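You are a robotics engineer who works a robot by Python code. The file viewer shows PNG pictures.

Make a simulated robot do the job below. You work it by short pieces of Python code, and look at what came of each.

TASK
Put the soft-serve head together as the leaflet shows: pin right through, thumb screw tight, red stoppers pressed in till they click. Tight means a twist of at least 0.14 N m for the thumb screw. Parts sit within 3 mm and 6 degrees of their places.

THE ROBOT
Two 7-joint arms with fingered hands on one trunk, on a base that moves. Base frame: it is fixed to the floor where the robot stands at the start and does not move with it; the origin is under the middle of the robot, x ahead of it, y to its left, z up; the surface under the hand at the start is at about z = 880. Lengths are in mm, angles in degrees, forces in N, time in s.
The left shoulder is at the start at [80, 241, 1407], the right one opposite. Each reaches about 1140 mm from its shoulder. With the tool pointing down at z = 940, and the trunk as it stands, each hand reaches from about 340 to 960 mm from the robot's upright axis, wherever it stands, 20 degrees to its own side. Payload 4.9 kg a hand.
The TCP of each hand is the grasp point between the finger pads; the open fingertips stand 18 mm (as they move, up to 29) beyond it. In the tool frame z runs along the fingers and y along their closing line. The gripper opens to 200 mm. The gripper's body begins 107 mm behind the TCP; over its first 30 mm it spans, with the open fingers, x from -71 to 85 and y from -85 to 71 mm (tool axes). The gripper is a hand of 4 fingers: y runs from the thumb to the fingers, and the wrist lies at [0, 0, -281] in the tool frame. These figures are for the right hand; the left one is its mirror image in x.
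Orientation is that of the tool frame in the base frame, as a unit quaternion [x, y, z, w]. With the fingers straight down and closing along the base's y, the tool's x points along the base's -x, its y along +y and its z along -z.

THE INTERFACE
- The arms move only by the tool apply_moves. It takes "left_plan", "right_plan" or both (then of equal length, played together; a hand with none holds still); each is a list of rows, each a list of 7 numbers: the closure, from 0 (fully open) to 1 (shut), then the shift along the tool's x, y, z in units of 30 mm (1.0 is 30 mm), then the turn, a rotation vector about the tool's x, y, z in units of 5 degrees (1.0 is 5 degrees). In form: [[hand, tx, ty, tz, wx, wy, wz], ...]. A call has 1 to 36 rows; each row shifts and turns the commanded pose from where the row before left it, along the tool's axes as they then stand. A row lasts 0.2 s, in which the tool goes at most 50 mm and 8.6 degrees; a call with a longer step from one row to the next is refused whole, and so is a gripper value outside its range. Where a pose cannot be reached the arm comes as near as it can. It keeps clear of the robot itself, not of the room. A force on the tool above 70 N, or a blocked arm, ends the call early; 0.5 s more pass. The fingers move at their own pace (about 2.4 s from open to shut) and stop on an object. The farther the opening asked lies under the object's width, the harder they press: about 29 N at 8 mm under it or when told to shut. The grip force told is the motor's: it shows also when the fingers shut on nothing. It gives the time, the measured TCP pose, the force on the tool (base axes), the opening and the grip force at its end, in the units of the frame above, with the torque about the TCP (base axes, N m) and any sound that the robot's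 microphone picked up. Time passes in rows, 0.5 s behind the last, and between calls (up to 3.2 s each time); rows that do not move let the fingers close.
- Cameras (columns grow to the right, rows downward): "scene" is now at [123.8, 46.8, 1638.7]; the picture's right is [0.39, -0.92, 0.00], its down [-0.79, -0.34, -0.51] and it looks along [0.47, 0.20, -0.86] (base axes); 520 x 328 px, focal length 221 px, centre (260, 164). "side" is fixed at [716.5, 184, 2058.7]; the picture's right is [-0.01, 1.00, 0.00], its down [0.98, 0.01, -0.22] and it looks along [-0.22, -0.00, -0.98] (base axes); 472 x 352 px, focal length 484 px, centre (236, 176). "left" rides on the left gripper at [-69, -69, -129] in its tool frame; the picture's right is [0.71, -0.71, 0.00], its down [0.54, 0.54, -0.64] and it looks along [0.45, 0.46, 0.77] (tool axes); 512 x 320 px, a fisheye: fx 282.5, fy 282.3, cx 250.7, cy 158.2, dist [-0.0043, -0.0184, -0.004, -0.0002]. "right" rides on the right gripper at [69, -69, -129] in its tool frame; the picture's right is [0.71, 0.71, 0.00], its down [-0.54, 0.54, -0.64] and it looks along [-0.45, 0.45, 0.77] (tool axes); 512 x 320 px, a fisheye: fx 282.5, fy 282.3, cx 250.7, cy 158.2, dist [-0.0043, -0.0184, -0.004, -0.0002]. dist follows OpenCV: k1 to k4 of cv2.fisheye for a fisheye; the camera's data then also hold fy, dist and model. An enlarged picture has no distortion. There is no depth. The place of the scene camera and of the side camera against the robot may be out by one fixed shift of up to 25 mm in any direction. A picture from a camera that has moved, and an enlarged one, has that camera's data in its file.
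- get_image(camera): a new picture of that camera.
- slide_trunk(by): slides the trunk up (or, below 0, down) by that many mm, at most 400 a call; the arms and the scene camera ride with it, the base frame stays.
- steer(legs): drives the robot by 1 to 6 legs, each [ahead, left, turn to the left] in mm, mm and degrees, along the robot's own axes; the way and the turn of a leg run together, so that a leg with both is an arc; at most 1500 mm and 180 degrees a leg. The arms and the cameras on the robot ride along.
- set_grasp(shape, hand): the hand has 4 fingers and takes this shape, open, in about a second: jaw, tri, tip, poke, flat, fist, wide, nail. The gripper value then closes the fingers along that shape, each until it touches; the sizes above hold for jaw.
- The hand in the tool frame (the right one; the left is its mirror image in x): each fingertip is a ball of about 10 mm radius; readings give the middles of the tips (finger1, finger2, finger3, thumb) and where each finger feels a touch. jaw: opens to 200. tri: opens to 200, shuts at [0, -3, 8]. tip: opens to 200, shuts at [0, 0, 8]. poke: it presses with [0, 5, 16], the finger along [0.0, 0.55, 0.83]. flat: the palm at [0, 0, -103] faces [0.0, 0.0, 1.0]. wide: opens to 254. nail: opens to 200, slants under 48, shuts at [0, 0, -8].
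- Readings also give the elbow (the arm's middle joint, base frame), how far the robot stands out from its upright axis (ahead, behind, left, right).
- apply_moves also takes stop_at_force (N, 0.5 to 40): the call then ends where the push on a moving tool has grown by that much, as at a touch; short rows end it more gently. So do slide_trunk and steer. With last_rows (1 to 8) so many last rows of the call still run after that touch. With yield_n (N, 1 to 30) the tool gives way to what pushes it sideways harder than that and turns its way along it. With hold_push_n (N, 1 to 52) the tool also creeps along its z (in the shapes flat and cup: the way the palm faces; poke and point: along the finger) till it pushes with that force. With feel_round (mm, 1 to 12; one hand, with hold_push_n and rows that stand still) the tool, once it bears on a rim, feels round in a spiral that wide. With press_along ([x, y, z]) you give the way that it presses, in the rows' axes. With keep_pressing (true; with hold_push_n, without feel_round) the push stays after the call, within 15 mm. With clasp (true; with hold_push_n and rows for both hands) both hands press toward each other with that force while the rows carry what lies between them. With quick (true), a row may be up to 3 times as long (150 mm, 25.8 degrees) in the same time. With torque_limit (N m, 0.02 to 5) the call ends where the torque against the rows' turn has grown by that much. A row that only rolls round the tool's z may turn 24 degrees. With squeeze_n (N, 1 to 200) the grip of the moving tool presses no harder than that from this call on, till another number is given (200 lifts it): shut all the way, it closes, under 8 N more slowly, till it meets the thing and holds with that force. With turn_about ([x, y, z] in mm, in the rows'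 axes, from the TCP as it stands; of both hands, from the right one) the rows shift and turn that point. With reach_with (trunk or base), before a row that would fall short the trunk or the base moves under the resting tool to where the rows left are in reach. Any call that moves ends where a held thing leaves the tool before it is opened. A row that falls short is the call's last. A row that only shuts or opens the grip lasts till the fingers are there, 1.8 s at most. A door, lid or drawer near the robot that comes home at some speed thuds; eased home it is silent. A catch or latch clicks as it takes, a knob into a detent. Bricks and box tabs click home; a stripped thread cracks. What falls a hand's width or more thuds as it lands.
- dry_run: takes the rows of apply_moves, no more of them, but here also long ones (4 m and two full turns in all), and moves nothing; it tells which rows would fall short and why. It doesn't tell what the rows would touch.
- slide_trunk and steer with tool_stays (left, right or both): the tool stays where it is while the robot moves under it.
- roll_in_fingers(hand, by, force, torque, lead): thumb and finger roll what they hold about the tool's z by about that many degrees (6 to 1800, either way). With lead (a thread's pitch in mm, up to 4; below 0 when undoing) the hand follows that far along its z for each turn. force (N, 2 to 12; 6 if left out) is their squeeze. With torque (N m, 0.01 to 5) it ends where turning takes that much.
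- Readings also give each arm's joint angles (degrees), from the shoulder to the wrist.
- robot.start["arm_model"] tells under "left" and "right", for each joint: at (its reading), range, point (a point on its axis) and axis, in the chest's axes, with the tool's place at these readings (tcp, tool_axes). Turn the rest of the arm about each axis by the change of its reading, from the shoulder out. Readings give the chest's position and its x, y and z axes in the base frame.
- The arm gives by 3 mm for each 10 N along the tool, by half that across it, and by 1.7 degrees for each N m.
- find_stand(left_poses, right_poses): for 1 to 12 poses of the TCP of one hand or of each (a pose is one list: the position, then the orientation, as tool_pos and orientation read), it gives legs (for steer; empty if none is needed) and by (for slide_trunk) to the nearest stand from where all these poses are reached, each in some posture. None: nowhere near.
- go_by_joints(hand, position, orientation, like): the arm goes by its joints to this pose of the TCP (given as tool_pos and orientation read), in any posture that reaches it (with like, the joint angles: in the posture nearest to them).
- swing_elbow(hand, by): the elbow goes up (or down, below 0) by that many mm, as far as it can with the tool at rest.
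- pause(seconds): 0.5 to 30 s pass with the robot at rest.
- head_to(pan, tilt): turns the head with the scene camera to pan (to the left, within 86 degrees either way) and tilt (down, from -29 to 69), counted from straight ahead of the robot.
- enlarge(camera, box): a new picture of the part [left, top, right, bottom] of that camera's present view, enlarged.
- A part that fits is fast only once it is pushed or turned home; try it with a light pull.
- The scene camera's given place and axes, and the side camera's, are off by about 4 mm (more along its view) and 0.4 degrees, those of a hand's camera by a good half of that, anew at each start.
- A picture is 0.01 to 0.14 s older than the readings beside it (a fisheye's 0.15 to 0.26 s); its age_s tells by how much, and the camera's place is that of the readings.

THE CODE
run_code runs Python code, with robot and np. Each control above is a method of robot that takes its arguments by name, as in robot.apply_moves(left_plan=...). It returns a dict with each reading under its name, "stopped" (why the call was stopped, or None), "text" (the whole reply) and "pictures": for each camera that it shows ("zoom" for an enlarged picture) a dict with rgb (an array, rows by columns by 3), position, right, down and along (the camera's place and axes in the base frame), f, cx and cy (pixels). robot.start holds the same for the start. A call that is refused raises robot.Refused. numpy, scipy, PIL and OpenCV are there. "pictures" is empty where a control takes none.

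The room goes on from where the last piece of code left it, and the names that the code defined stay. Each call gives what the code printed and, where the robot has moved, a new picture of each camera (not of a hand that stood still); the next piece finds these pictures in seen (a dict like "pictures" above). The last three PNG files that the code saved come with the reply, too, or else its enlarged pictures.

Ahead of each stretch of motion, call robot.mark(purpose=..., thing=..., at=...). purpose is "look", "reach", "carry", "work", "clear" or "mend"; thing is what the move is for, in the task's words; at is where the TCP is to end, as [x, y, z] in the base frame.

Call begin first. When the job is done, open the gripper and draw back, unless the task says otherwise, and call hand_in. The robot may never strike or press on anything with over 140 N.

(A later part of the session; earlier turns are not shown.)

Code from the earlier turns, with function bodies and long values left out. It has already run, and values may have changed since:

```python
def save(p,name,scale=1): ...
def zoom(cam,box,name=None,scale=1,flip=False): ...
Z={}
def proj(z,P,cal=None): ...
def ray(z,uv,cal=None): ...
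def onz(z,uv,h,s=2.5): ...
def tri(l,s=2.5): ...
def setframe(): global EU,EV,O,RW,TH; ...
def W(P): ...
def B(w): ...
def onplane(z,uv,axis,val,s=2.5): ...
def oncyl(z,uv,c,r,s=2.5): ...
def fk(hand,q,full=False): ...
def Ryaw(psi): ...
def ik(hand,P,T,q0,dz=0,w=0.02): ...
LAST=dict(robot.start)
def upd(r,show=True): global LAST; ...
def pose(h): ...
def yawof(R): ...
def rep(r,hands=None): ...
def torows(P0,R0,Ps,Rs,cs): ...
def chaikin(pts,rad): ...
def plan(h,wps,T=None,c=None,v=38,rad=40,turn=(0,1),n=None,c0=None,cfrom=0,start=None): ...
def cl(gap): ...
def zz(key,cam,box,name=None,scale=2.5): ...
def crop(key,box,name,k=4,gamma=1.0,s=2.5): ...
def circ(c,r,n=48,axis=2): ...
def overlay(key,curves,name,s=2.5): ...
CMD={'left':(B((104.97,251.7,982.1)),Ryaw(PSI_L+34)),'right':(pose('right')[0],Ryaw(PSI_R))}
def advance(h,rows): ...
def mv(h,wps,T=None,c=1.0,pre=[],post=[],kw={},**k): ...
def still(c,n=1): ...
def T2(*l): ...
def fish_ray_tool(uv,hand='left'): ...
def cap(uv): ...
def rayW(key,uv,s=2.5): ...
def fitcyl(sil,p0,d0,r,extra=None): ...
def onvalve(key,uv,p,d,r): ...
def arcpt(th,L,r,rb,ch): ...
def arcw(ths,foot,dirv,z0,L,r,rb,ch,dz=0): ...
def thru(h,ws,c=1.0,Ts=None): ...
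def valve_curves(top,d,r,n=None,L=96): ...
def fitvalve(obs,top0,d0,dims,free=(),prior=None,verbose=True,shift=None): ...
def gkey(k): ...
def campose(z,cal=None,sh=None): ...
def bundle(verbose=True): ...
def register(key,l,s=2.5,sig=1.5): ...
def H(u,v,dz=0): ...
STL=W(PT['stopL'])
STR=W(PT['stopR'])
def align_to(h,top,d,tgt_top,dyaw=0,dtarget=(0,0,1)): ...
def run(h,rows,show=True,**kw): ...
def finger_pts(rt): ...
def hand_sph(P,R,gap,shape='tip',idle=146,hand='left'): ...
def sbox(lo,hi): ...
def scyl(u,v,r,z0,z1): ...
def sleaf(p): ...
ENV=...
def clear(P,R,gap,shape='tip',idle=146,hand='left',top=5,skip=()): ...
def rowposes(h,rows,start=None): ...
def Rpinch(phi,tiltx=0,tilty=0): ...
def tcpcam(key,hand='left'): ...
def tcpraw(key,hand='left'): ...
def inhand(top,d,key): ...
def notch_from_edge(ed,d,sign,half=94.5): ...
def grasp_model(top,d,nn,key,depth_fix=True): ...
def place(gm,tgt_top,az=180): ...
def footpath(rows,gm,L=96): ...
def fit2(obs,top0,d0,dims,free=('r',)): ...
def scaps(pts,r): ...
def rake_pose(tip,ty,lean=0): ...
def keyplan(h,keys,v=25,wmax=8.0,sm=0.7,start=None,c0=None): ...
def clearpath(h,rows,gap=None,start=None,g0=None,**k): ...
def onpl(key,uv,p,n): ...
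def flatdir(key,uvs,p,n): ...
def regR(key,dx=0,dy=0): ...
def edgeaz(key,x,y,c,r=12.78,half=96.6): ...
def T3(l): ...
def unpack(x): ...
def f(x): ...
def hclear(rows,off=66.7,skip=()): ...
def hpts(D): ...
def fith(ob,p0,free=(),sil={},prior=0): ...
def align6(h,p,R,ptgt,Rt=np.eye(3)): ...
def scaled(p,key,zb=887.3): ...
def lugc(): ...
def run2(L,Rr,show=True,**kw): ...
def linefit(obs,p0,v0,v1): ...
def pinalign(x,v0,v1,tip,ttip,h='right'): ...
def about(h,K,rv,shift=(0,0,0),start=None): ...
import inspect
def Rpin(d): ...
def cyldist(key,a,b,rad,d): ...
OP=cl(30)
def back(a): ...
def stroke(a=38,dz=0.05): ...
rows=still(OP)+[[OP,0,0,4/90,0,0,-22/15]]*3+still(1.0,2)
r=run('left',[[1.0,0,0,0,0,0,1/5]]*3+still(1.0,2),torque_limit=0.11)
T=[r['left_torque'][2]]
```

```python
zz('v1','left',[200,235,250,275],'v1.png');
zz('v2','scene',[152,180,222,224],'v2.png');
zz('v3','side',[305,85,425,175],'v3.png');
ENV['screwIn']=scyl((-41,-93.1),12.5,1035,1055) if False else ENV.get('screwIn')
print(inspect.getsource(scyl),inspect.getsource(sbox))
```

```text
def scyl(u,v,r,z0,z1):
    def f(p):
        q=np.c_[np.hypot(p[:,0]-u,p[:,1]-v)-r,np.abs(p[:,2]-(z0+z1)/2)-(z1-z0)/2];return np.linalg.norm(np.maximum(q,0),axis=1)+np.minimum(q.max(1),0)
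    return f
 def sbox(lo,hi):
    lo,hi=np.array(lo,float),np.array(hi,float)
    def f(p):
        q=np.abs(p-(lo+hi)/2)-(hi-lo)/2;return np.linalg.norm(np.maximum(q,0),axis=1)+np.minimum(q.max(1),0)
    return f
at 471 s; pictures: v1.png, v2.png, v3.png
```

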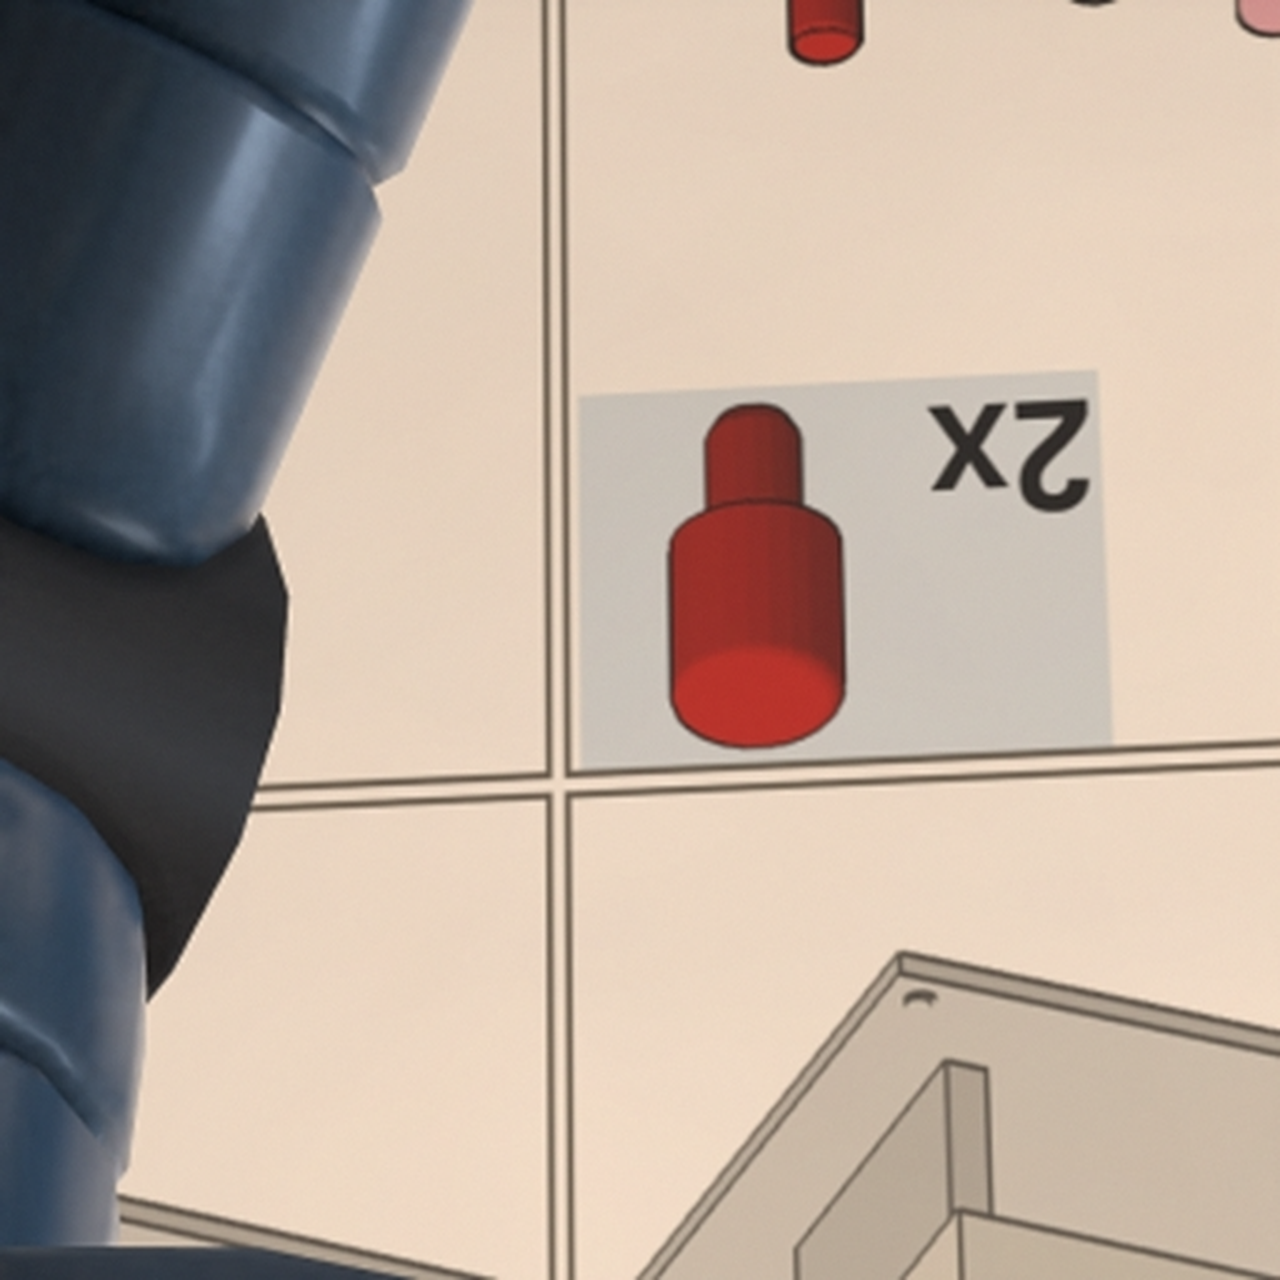

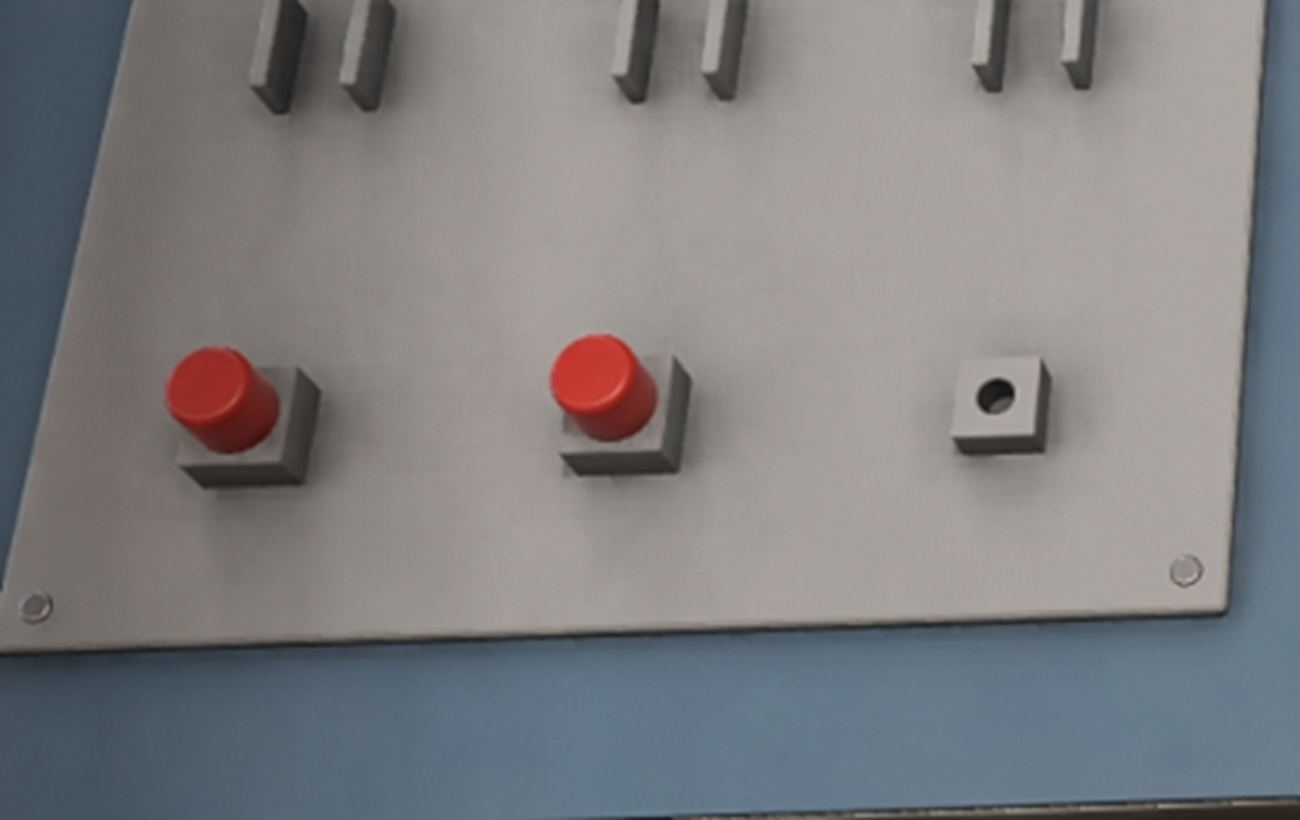

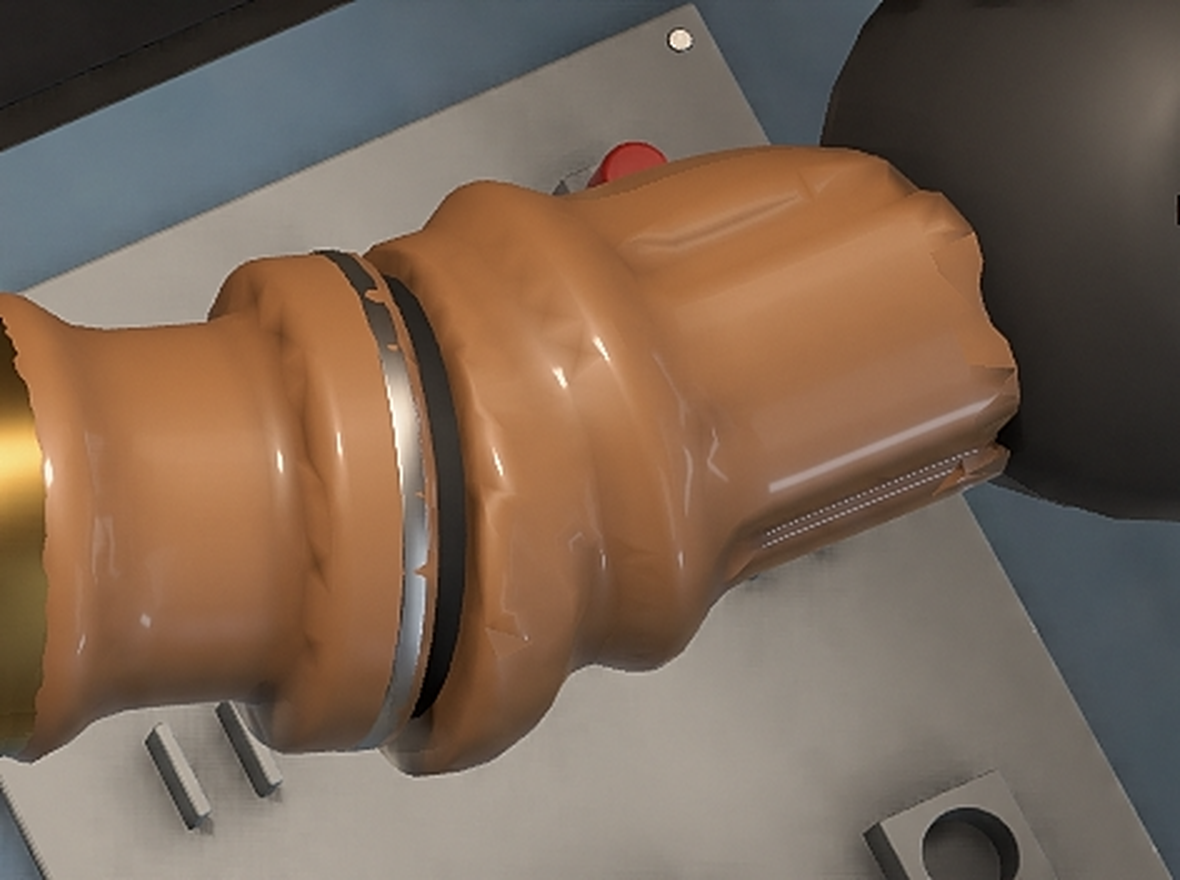

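```python
ENV['screwIn']=scyl(-41,-93.1,12.8,1035,1055);ENV['knob']=sbox((-49,-132,1005),(-33,-105,1022));ENV.pop('screw',None)
ENV['screwblk']=sbox((-94,241,887),(-76,260,900))
for i,v in enumerate([250,330,410]): ENV['hold%d'%i]=sbox((-20,v-13,887),(12,v+13,906))
print(onplane(Z['v2'],(1090,88),2,887.3),onplane(Z['v2'],(1070,62),0,-18))
for ph in [-60,-70,-80,-90,-100,-110]:
    print(ph,'tray',clear(B([-85.4,330.3,920]),Rpinch(ph),16,idle=116,top=2,skip=('red2',)),'\n   R',[clear(B(STR+[0,0,19]),Rpinch(ph),g,idle=i,top=2,skip=('stR',)) for g,i in [(15,116),(32,146)]],'\n   L',[clear(B(STL+[0,0,19]),Rpinch(ph),g,idle=i,top=2,skip=('stL',)) for g,i in [(15,116),(32,146)]])
P0=W(CMD['left'][0]);Pt=np.array([-86.3,330.8,935.])
rows=still(cl(36))+plan('left',[P0+[0,0,80],[-30,120,1135],[-80,325,1020],Pt],Rpinch(-72),cl(36),v=42,rad=35,start=CMD['left'],turn=(0.2,0.9))
print(len(rows),clearpath('left',rows,skip=('screwIn',)));print(robot.dry_run(left_plan=rows)['text'][:200])
```

```text
[ -6.48 239.06 887.3 ] [-18.   235.43 924.28]
-60 tray [(1.2, 'hold2', 2), (13.7, 'plate', 0)] 
   R [[(3.1, 'vR', 1), (13.7, 'knob', 3)], [(-2.6, 'vR', 1), (16.0, 'head', 1)]] 
   L [[(-11.6, 'hYellow', 3), (3.4, 'lugs', 3)], [(-2.8, 'hYellow', 3), (16.3, 'hPink', 3)]]
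-70 tray [(13.7, 'plate', 0), (18.0, 'table', 0)] 
   R [[(5.1, 'vR', 1), (16.0, 'head', 0)], [(0.2, 'vR', 1), (16.0, 'head', 1)]] 
   L [[(-6.4, 'hYellow', 3), (11.5, 'lugs', 3)], [(0.7, 'hYellow', 3), (16.3, 'head', 0)]]
-80 tray [(9.1, 'hold1', 2), (13.7, 'plate', 0)] 
   R [[(8.1, 'vR', 1), (10.9, 'screwIn', 3)], [(4.6, 'vR', 1), (16.0, 'head', 1)]] 
   L [[(6.8, 'hYellow', 3), (16.3, 'head', 0)], [(11.7, 'hYellow', 3), (15.4, 'vL', 0)]]
-90 tray [(9.2, 'hold1', 2), (13.7, 'plate', 0)] 
   R [[(10.1, 'screwIn', 3), (11.8, 'vR', 1)], [(9.7, 'vR', 1), (16.0, 'head', 1)]] 
   L [[(12.3, 'vL', 0), (16.3, 'head', 0)], [(10.1, 'vL', 0), (16.3, 'head', 0)]]
-100 tray [(8.9, 'hold1', 2), (13.7, 'plate', 0)] 
   R [[(6.7, 'hBrown', 3), (15.6, 'screwIn', 3)], [(11.7, 'hBrown', 3), (15.0, 'vR', 1)]] 
   L [[(8.6, 'vL', 0), (16.3, 'head', 0)], [(5.0, 'vL', 0), (16.3, 'head', 0)]]
-110 tray [(13.7, 'plate', 0), (18.0, 'table', 0)] 
   R [[(-6.5, 'hBrown', 3), (11.5, 'lugs', 3)], [(0.5, 'hBrown', 3), (16.0, 'head', 1)]] 
   L [[(5.5, 'vL', 0), (16.3, 'head', 0)], [(0.7, 'vL', 0), (16.3, 'head', 0)]]
20 [(4.1, 'red2', 0, 19), (7.1, 'boss', 0, 0), (7.6, 'hBrown', 1, 0), (12.0, 'lugs', 1, 0), (16.6, 'knob', 0, 0), (23.0, 'hYellow', 1, 7)]
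every row is in reach
left fingertips at the last pose, as now bent (base frame): [[216.0, 370.0, 930.0], [321.0, 438.0, 926.0], [393.0, 530.0, 929.0], [295.0, 467.0, 926.0]]
at 471 s; pictures: scene, side
```

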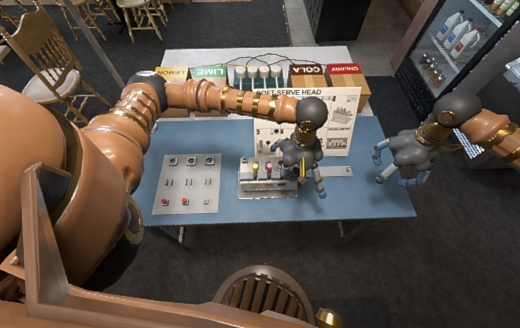

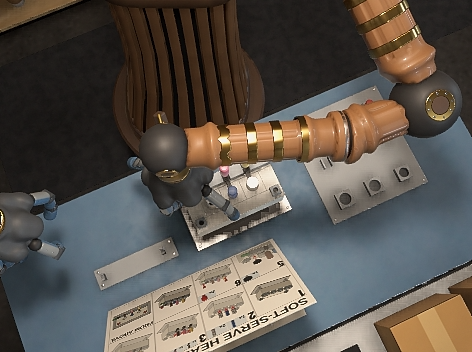

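```python
Pt=np.array([-86.3,330.8,940.])
rows=still(cl(36))+plan('left',[P0+[0,0,80],[-30,120,1135],[-84,330,1020],Pt],Rpinch(-72),cl(36),v=42,rad=35,start=CMD['left'],turn=(0.2,0.9))
robot.mark(purpose='reach',thing='red stopper',at=[float(a) for a in B(Pt)])
r=run('left',rows)
zz('w1','left',[190,70,310,190],'w1.png');print(tcpcam('w1','left'))
zz('w2','scene',[235,140,335,203],'w2.png');
```

```text
t 476.1 stopped: None
left W [-80.83 330.98 940.3 ] yaw -137.80 zax [-0.23  0.01] F [ 0.13  1.26 -0.4 ] T [0.   0.01 0.03] gap 35.8 grip 0.1
left joints allow a turn about the tool's z of: [180.0, -180.0]
cmd [-86.3 330.8 940. ]
[-80.24 330.32 942.01]
at 476 s; pictures: scene, left, side, w1.png, w2.png
```

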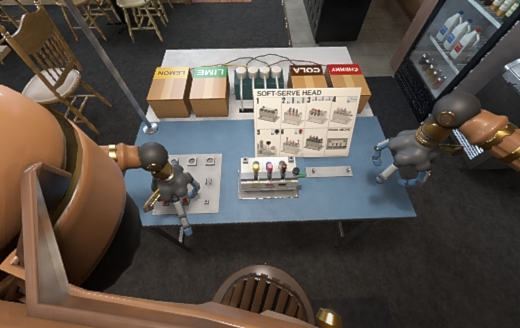

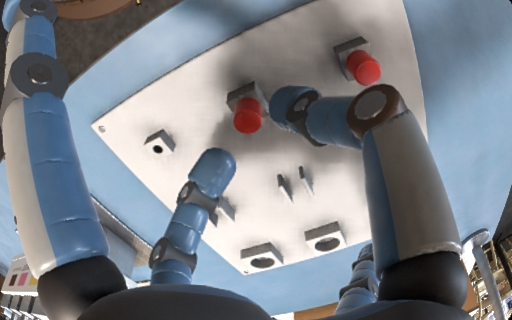

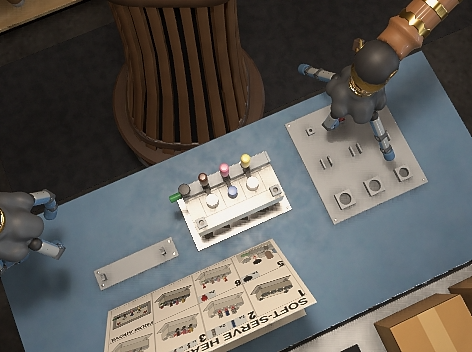

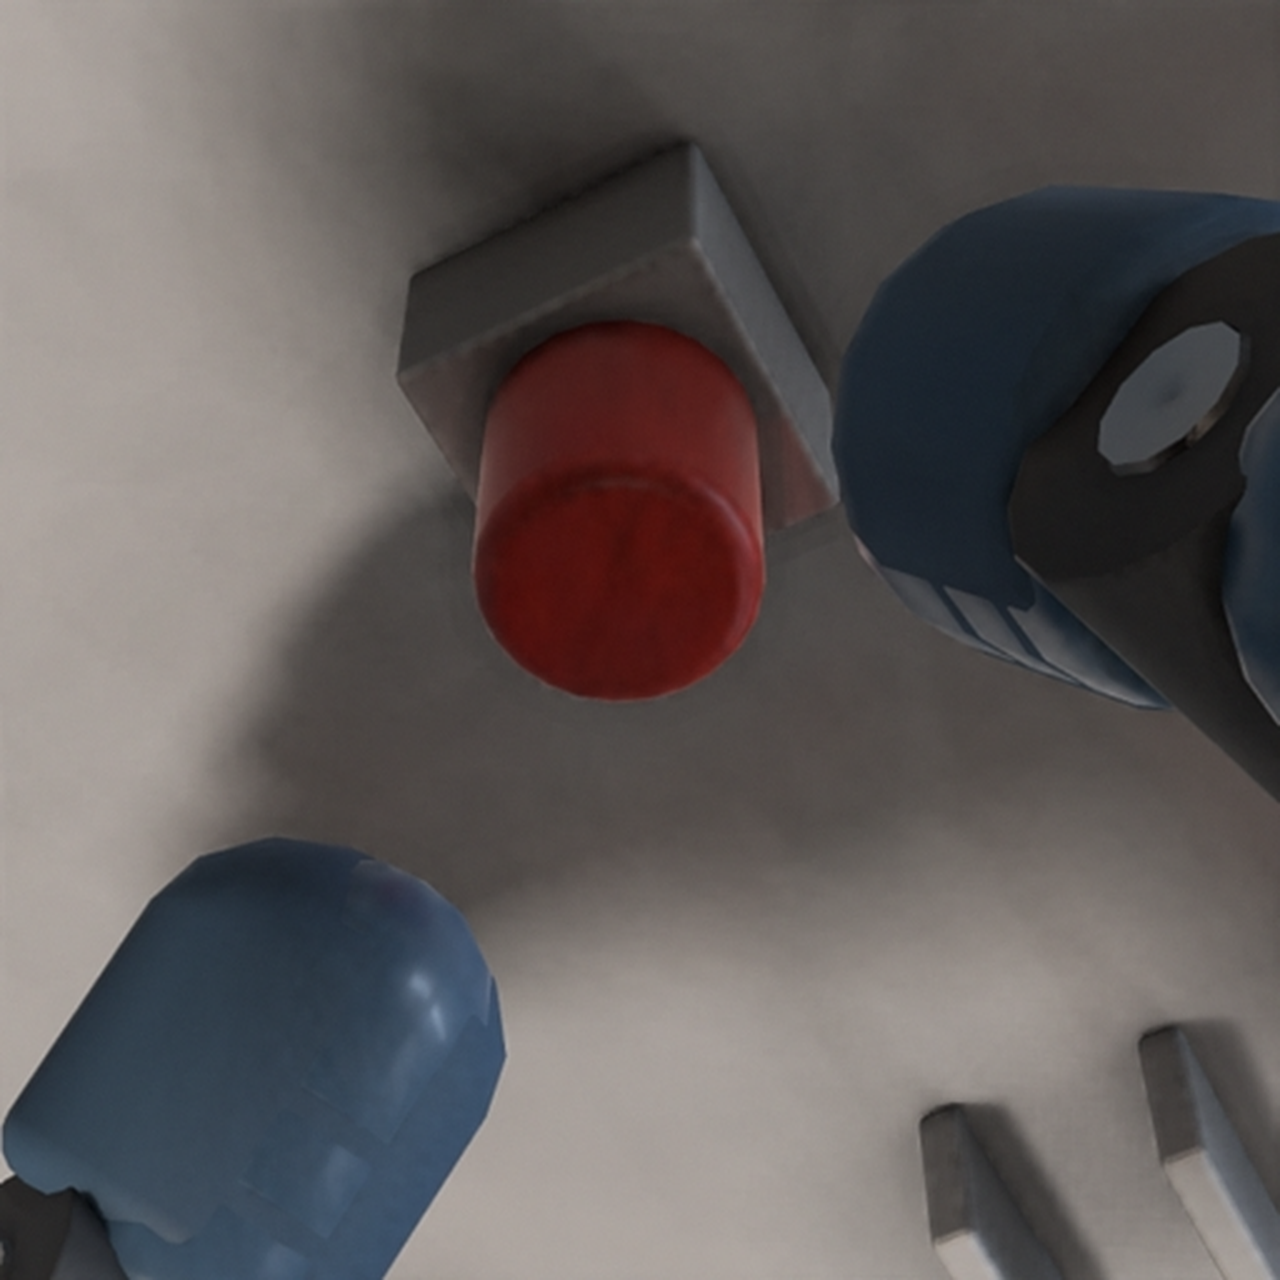

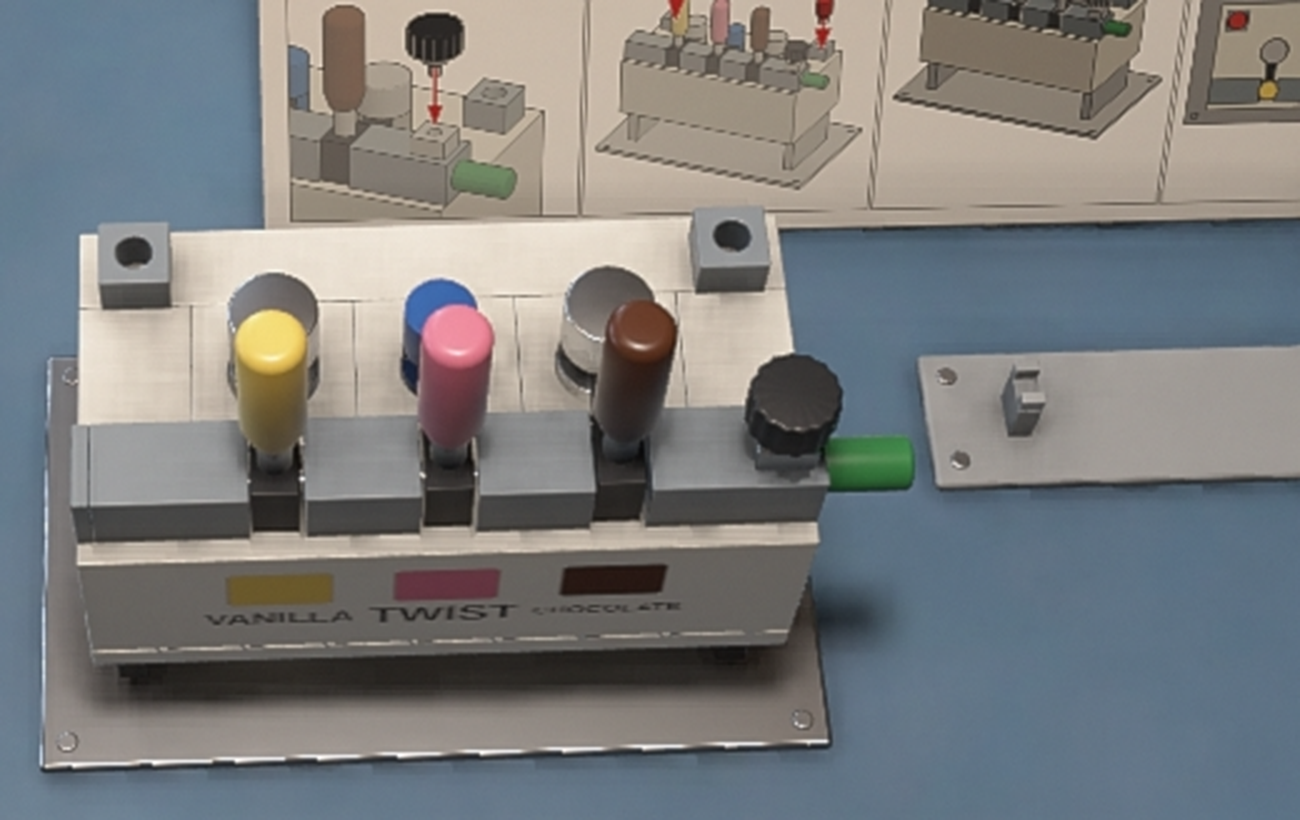

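```python
def pinchc(k):
    R=pose('left')[1];a=(R@np.array([1,1,0.])/2**.5)@RW;return tcpcam(k,'left')+1.5*a
k='w1';a=onplane(Z[k],(693,143),2,887.3);b=onplane(Z[k],(693,243),0,a[0]);print(a,b)
zb=b[2];c1=onplane(Z[k],(398,377),2,zb);c2=onplane(Z[k],(838,500),2,zb);print(c1,c2,(c1+c2)/2)
for zv in [917,919,921]:
    l,r_=onplane(Z[k],(473,578),2,zv),onplane(Z[k],(767,578),2,zv);n,f_=onplane(Z[k],(620,466),2,zv),onplane(Z[k],(620,701),2,zv)
    print(zv,(l+r_)/2,np.linalg.norm(l-r_),(n+f_)/2,np.linalg.norm(n-f_))
print('capbottom near',onplane(Z[k],(620,321),2,zb))
print(pinchc(k))
```

```text
[-92.55 339.71 887.3 ] [-92.55 339.56 902.24]
[-92.93 318.   902.24] [-71.24 339.85 902.24] [-82.08 328.93 902.24]
917 [-80.69 328.27 917.  ] 18.592333482327614 [-80.09 327.96 917.  ] 17.508047170905936
919 [-81.8  328.88 919.  ] 18.351443470954173 [-81.21 328.57 919.  ] 17.281205624301023
921 [-82.92 329.48 921.  ] 18.110553459580824 [-82.33 329.18 921.  ] 17.054364077696096
capbottom near [-89.84 332.89 902.24]
[-78.91 329.64 942.  ]
at 476 s; pictures: none, as the robot has not moved
```

```python
CMD['left']=(pose('left')[0],CMD['left'][1])
P0=W(CMD['left'][0]);P1=P0+[-3.2,-0.65,-20]
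robot.mark(purpose='reach',thing='red stopper',at=[float(a) for a in B(P1)])
rows=plan('left',[P0+[-3.2,-0.65,-10],P1],None,cl(32),n=4,rad=5,start=CMD['left'])
r=run('left',rows)
zz('w3','left',[190,70,310,190],'w3.png');print(pinchc('w3'))
```

```text
t 477.9 stopped: None
left W [-84.3  330.14 918.2 ] yaw -137.80 zax [-0.23  0.01] F [ 0.57 -0.92  0.  ] T [-0.    0.02  0.  ] gap 31.5 grip 0.1
left joints allow a turn about the tool's z of: [180.0, -180.0]
cmd [-84.03 330.33 920.3 ]
[-83.57 328.57 921.8 ]
at 478 s; pictures: scene, left, side, w3.png
```

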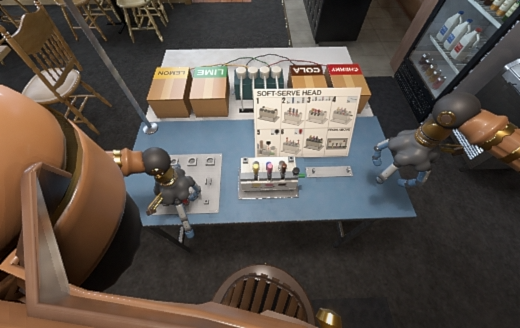

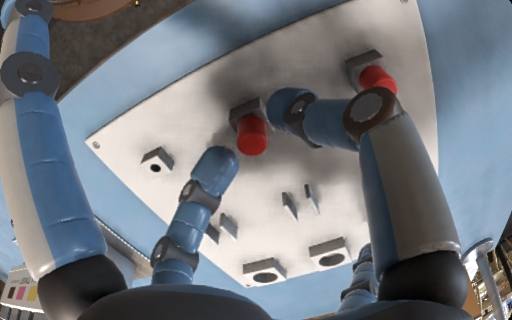

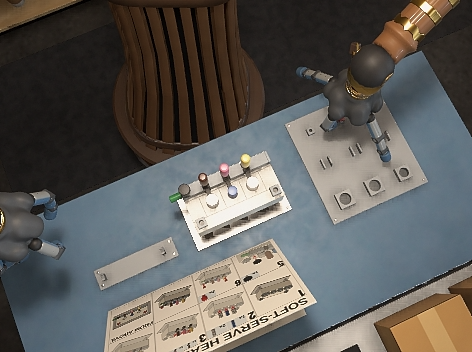

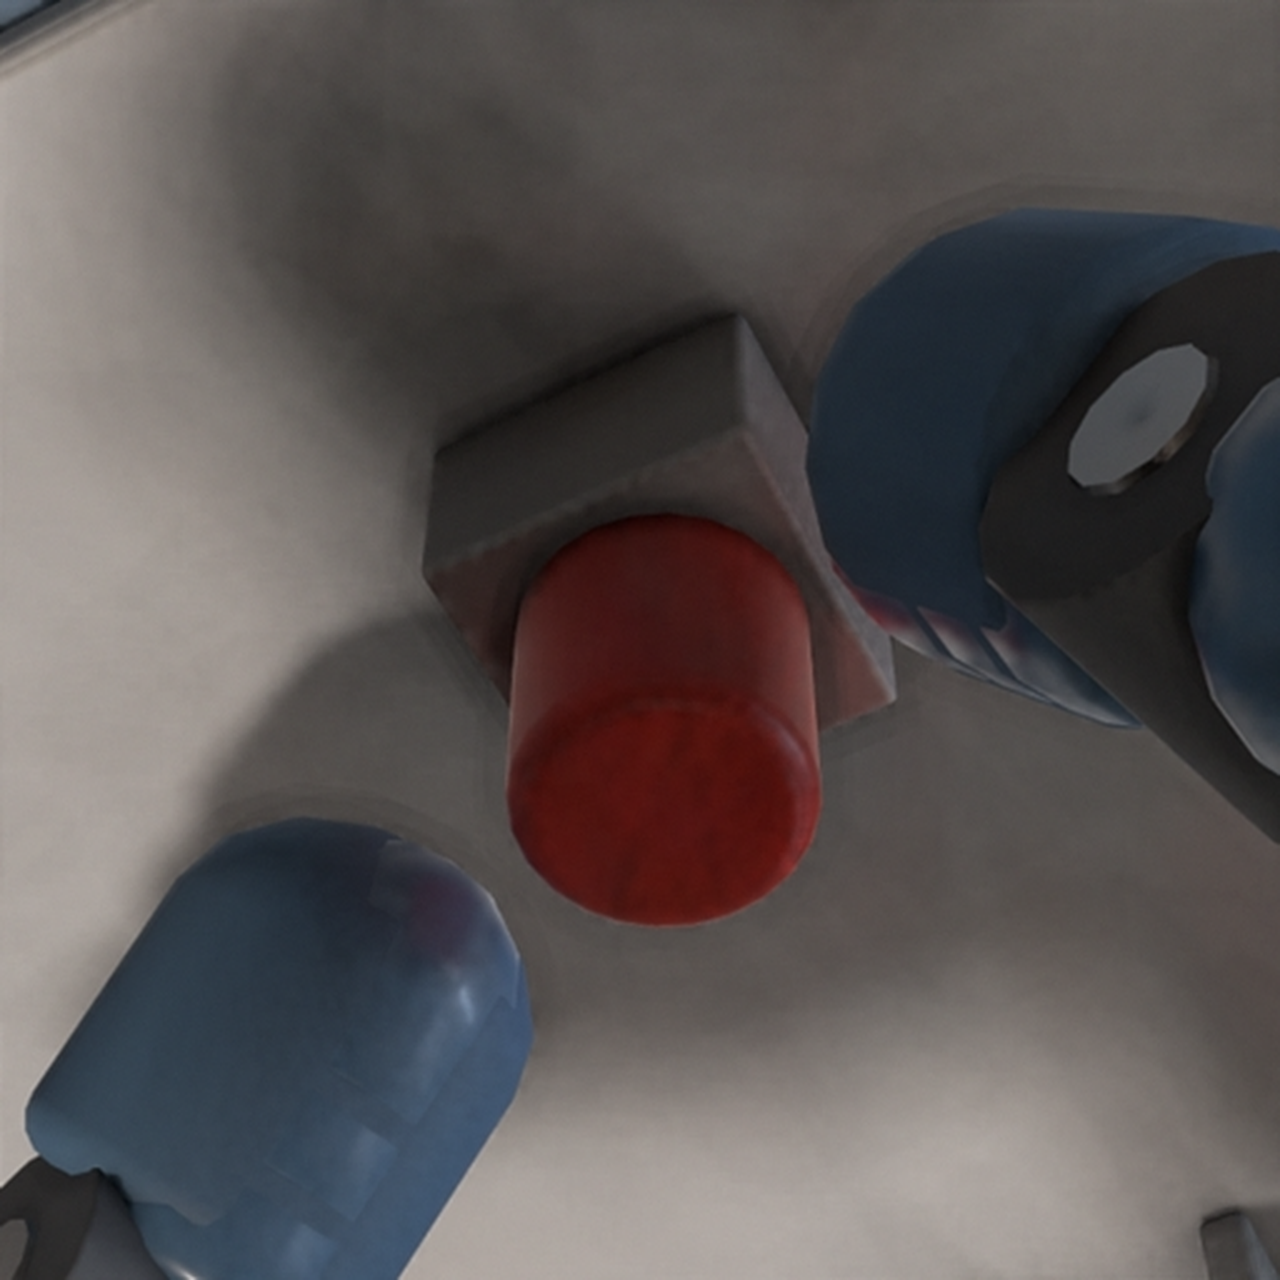

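```python
k='w3';c1=onplane(Z[k],(423,573),2,902.2);c2=onplane(Z[k],(896,700),2,902.2);cb=(c1+c2)/2
l,r_=onplane(Z[k],(507,800),2,919.3),onplane(Z[k],(822,800),2,919.3)
print(cb,(l+r_)/2,np.linalg.norm(l-r_),pinchc(k))
d=(cb+(l+r_)/2)/2-pinchc(k);d[2]=0;print(d)
P1=W(CMD['left'][0])+d
r=run('left',thru('left',[P1],cl(28))+still(1.0,3),squeeze_n=6)
print(LAST['left_fingertips'],r.get('left_touch'))
zz('w4','left',[190,70,310,190],'w4.png');print(pinchc('w4'))
```

```text
[-83.39 329.3  902.2 ] [-83.55 329.41 919.3 ] 18.05504633684843 [-83.57 328.57 921.8 ]
[0.1  0.78 0.  ]
t 480.6 stopped: None
left W [-84.75 330.35 918.7 ] yaw -137.80 zax [-0.23  0.01] F [-0.02  0.45 -0.1 ] T [-0.   -0.03  0.03] gap 13.2 grip 5.6
left_mean force: [0.07, -0.15, 0.17]
left_touch: [-, [-2.1, 7.9, 8.0], -, [-0.7, -8.5, 8.8]]
right_mean force: [0.01, 0.07, 0.01]
left joints allow a turn about the tool's z of: [180.0, -180.0]
cmd [-83.94 331.11 920.3 ]
[[-129.2, 0.4, 1.1], [-0.8, 16.4, 8.2], [115.8, 0.7, 6.0], [0.4, -16.8, 8.2]] [None, [-2.1, 7.9, 8.0], None, [-0.7, -8.5, 8.8]]
[-84.67 329.29 920.6 ]
at 481 s; pictures: scene, left, side, w4.png
```

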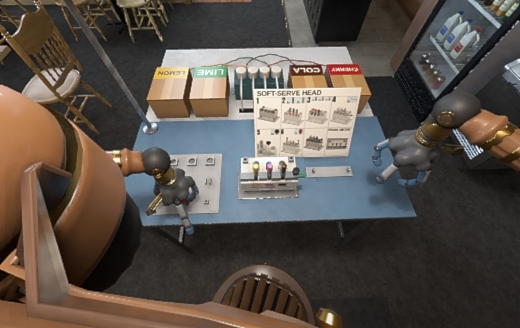

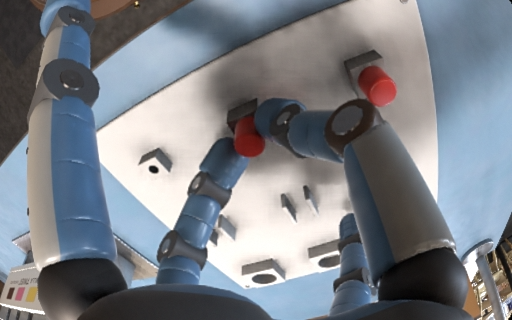

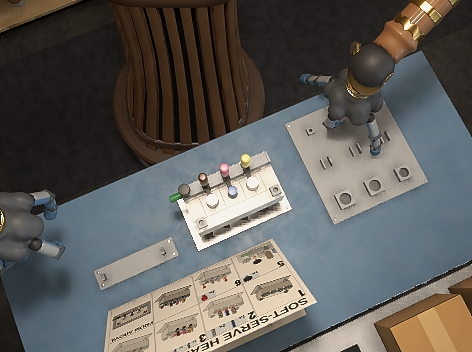

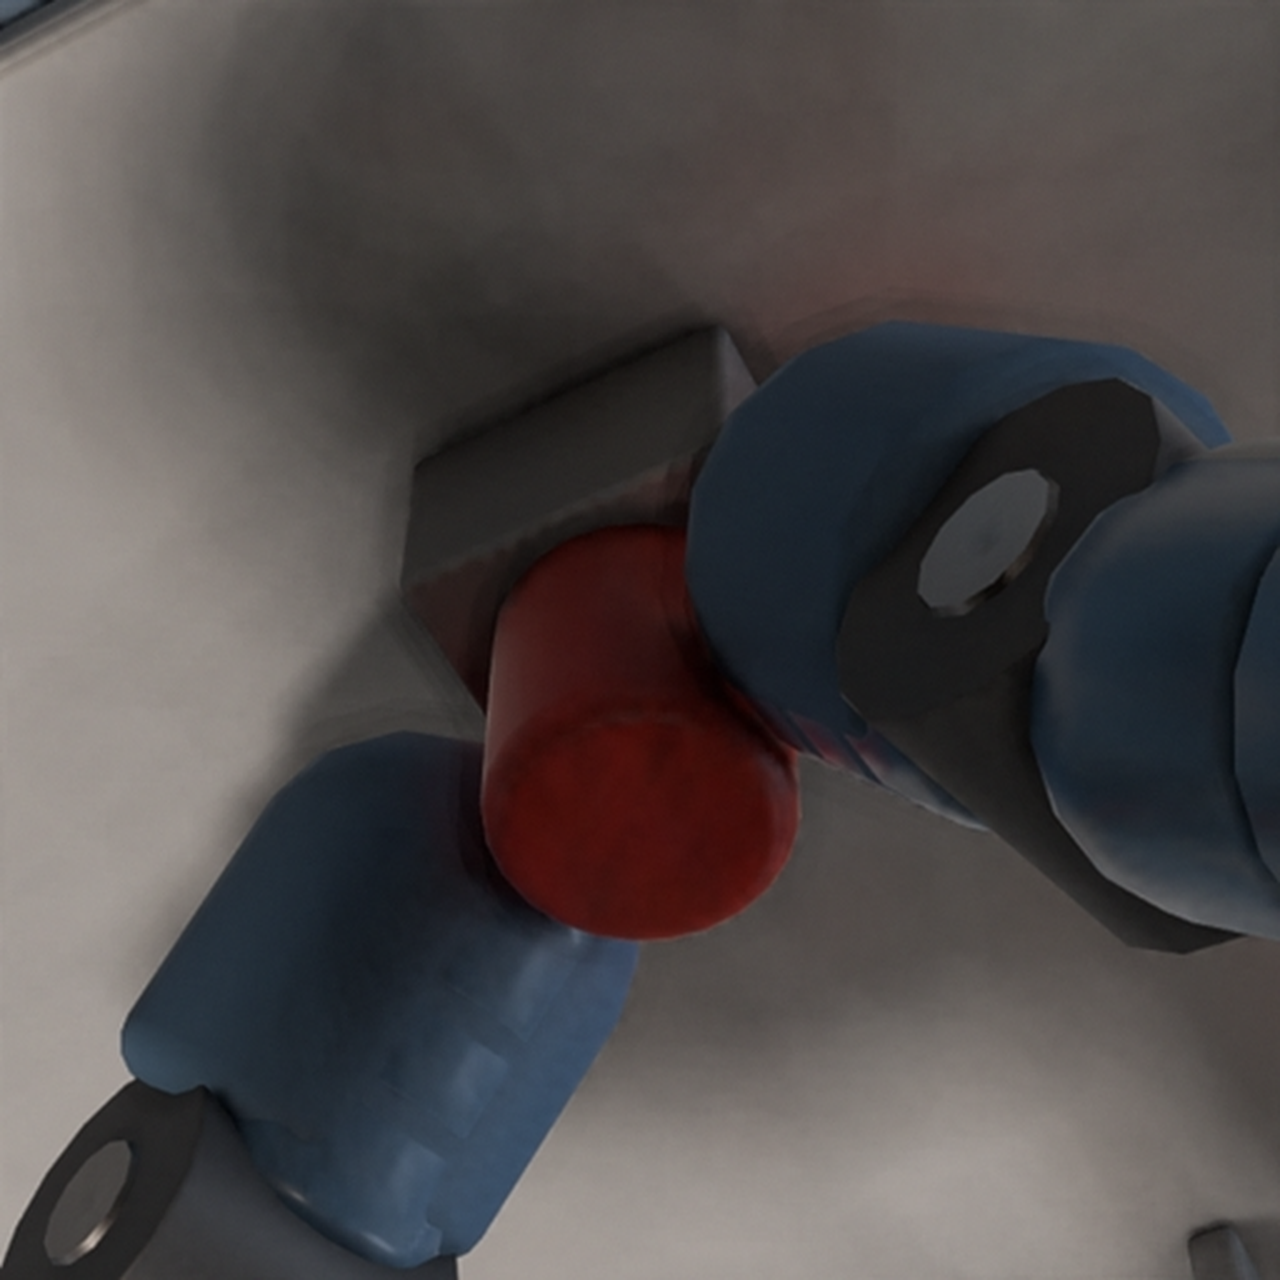

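```python
P0=W(CMD['left'][0]);Pr=np.array([32,-87.5,1060.])
robot.mark(purpose='carry',thing='red stopper',at=[float(a) for a in B(Pr)])
r=run('left',thru('left',[P0+[0,0,dz] for dz in [2,6,11,16,21]],1.0),stop_at_force=4)
zz('w5','left',[190,70,310,190],'w5.png');print(pinchc('w5'))
```

```text
t 482.0 stopped: None
left W [-85.81 329.95 941.3 ] yaw -137.80 zax [-0.23  0.01] F [ 0.28 -0.35 -1.  ] T [-0.02  0.01 -0.03] gap 13.2 grip 5.4
left_touch: [-, [-0.8, 7.7, 7.5], -, [-1.4, -8.6, 8.5]]
left joints allow a turn about the tool's z of: [180.0, -180.0]
cmd [-83.94 331.11 941.3 ]
[-85.12 328.29 942.9 ]
at 482 s; pictures: scene, left, side, w5.png
```

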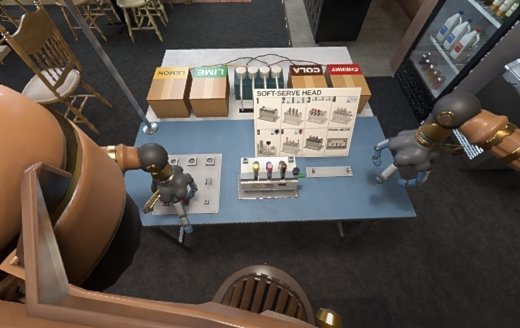

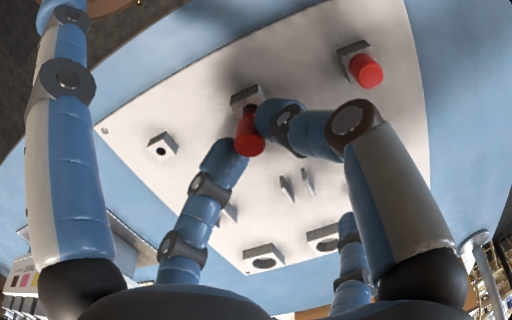

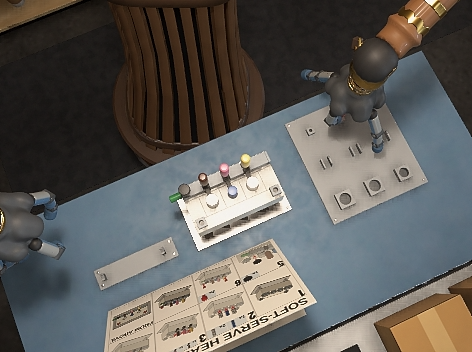

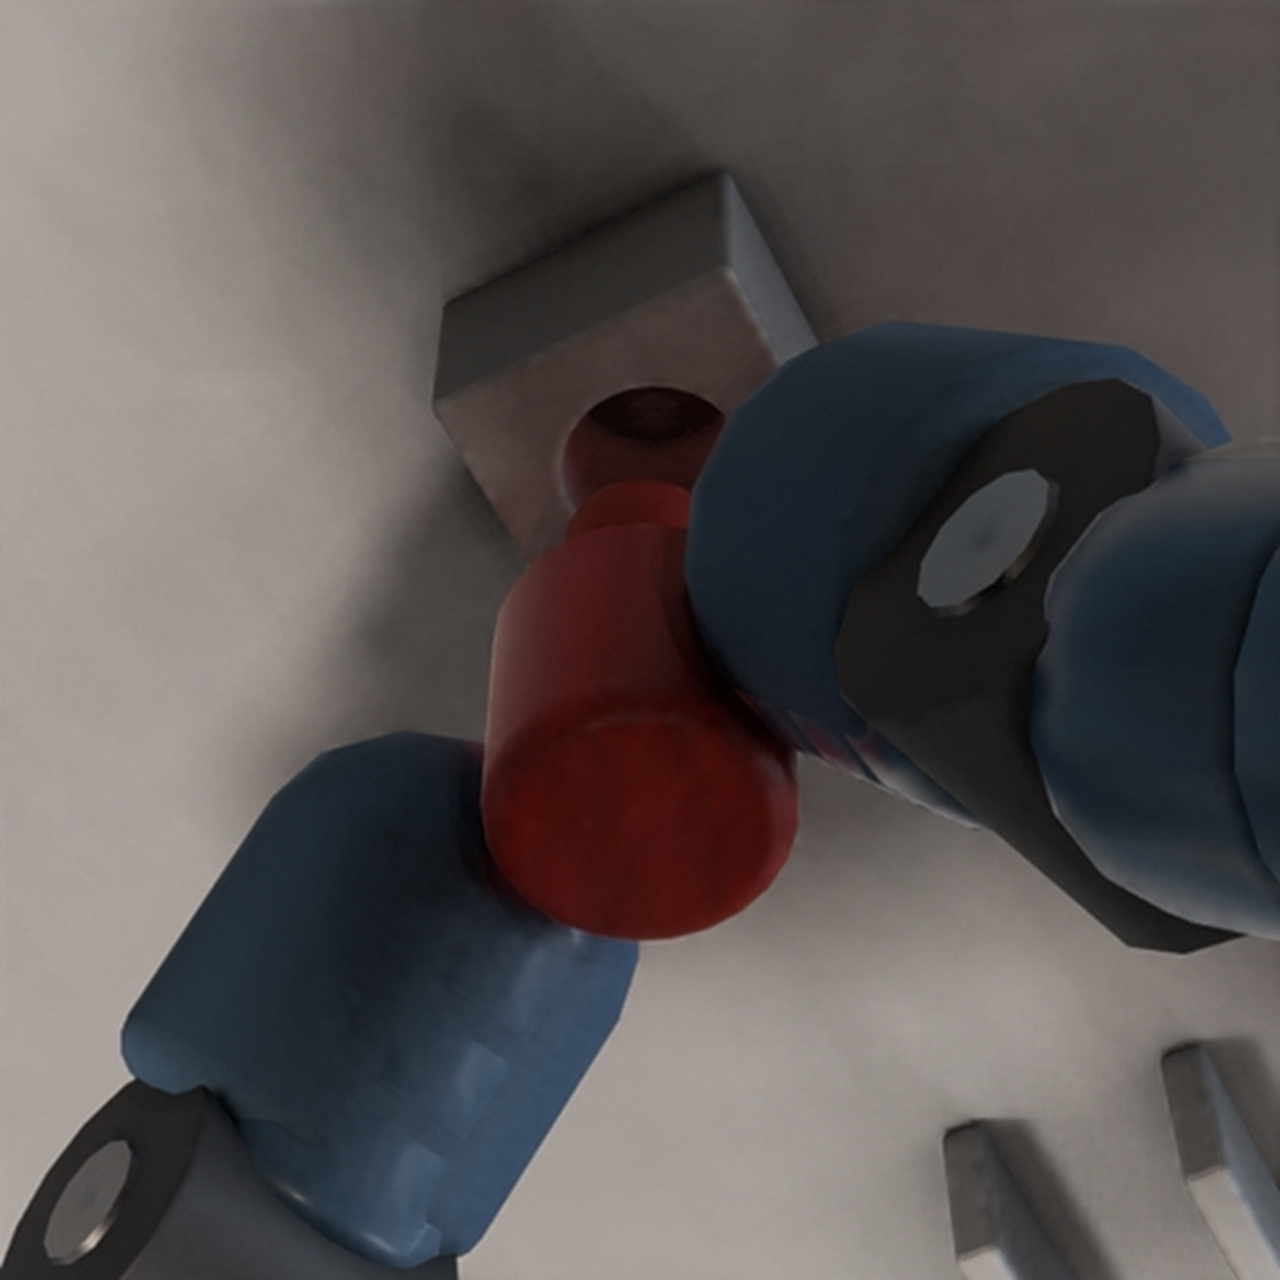

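```python
Pr=np.array([32.3,-86.5,1058.])
rows=plan('left',[[-70,310,1020],[33,190,1105],[33,-86.5,1100],Pr],Rpinch(-90),1.0,v=36,rad=35,start=CMD['left'],turn=(0.05,0.5))
print(len(rows),clearpath('left',rows,gap=14,idle=116,skip=('red2',)))
tips=[W(p)+[0,0,-33] for p,R in rowposes('left',rows)]
print(sorted([(round(float(min(f(np.array(tips[2:])))),1),n) for n,f in ENV.items() if n!='red2'])[:4])
d=robot.dry_run(left_plan=rows)['text'];print(d[:200])
if d.startswith('every') and clearpath('left',rows,gap=14,idle=116,skip=('red2',))[0][0]>12:
    robot.mark(purpose='carry',thing='red stopper',at=[float(a) for a in B(Pr)])
    r=run('left',rows)
    zz('w6','left',[190,70,310,190],'w6.png');print(pinchc('w6'))
    zz('w7','right',[190,250,250,310],'w7.png');
```

```text
21 [(17.2, 'screwIn', 3, 20), (17.9, 'vR', 1, 20), (21.3, 'hBrown', 3, 16), (21.5, 'hYellow', 3, 13), (21.5, 'stR', 0, 20), (22.1, 'hPink', 3, 14)]
[(7.0, 'stR'), (23.3, 'head'), (36.8, 'vR'), (38.3, 'vL')]
every row is in reach
left fingertips at the last pose, as now bent (base frame): [[463.0, 65.0, 1055.0], [588.0, 103.0, 1048.0], [687.0, 165.0, 1050.0], [574.0, 133.0, 1048.0]]
t 486.7 stopped: None
left W [  28.31  -87.12 1057.7 ] yaw -155.87 zax [-0.05 -0.22] F [ 0.12 -0.94 -0.4 ] T [ 0.02  0.01 -0.02] gap 13.2 grip 5.9
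left_touch: [-, [-0.9, 8.4, 8.1], -, [0.0, -8.2, 8.2]]
left joints allow a turn about the tool's z of: [180.0, -180.0]
cmd [  32.3  -86.5 1058. ]
[  26.08  -89.32 1057.38]
at 487 s; pictures: scene, left, side, w6.png, w7.png
```

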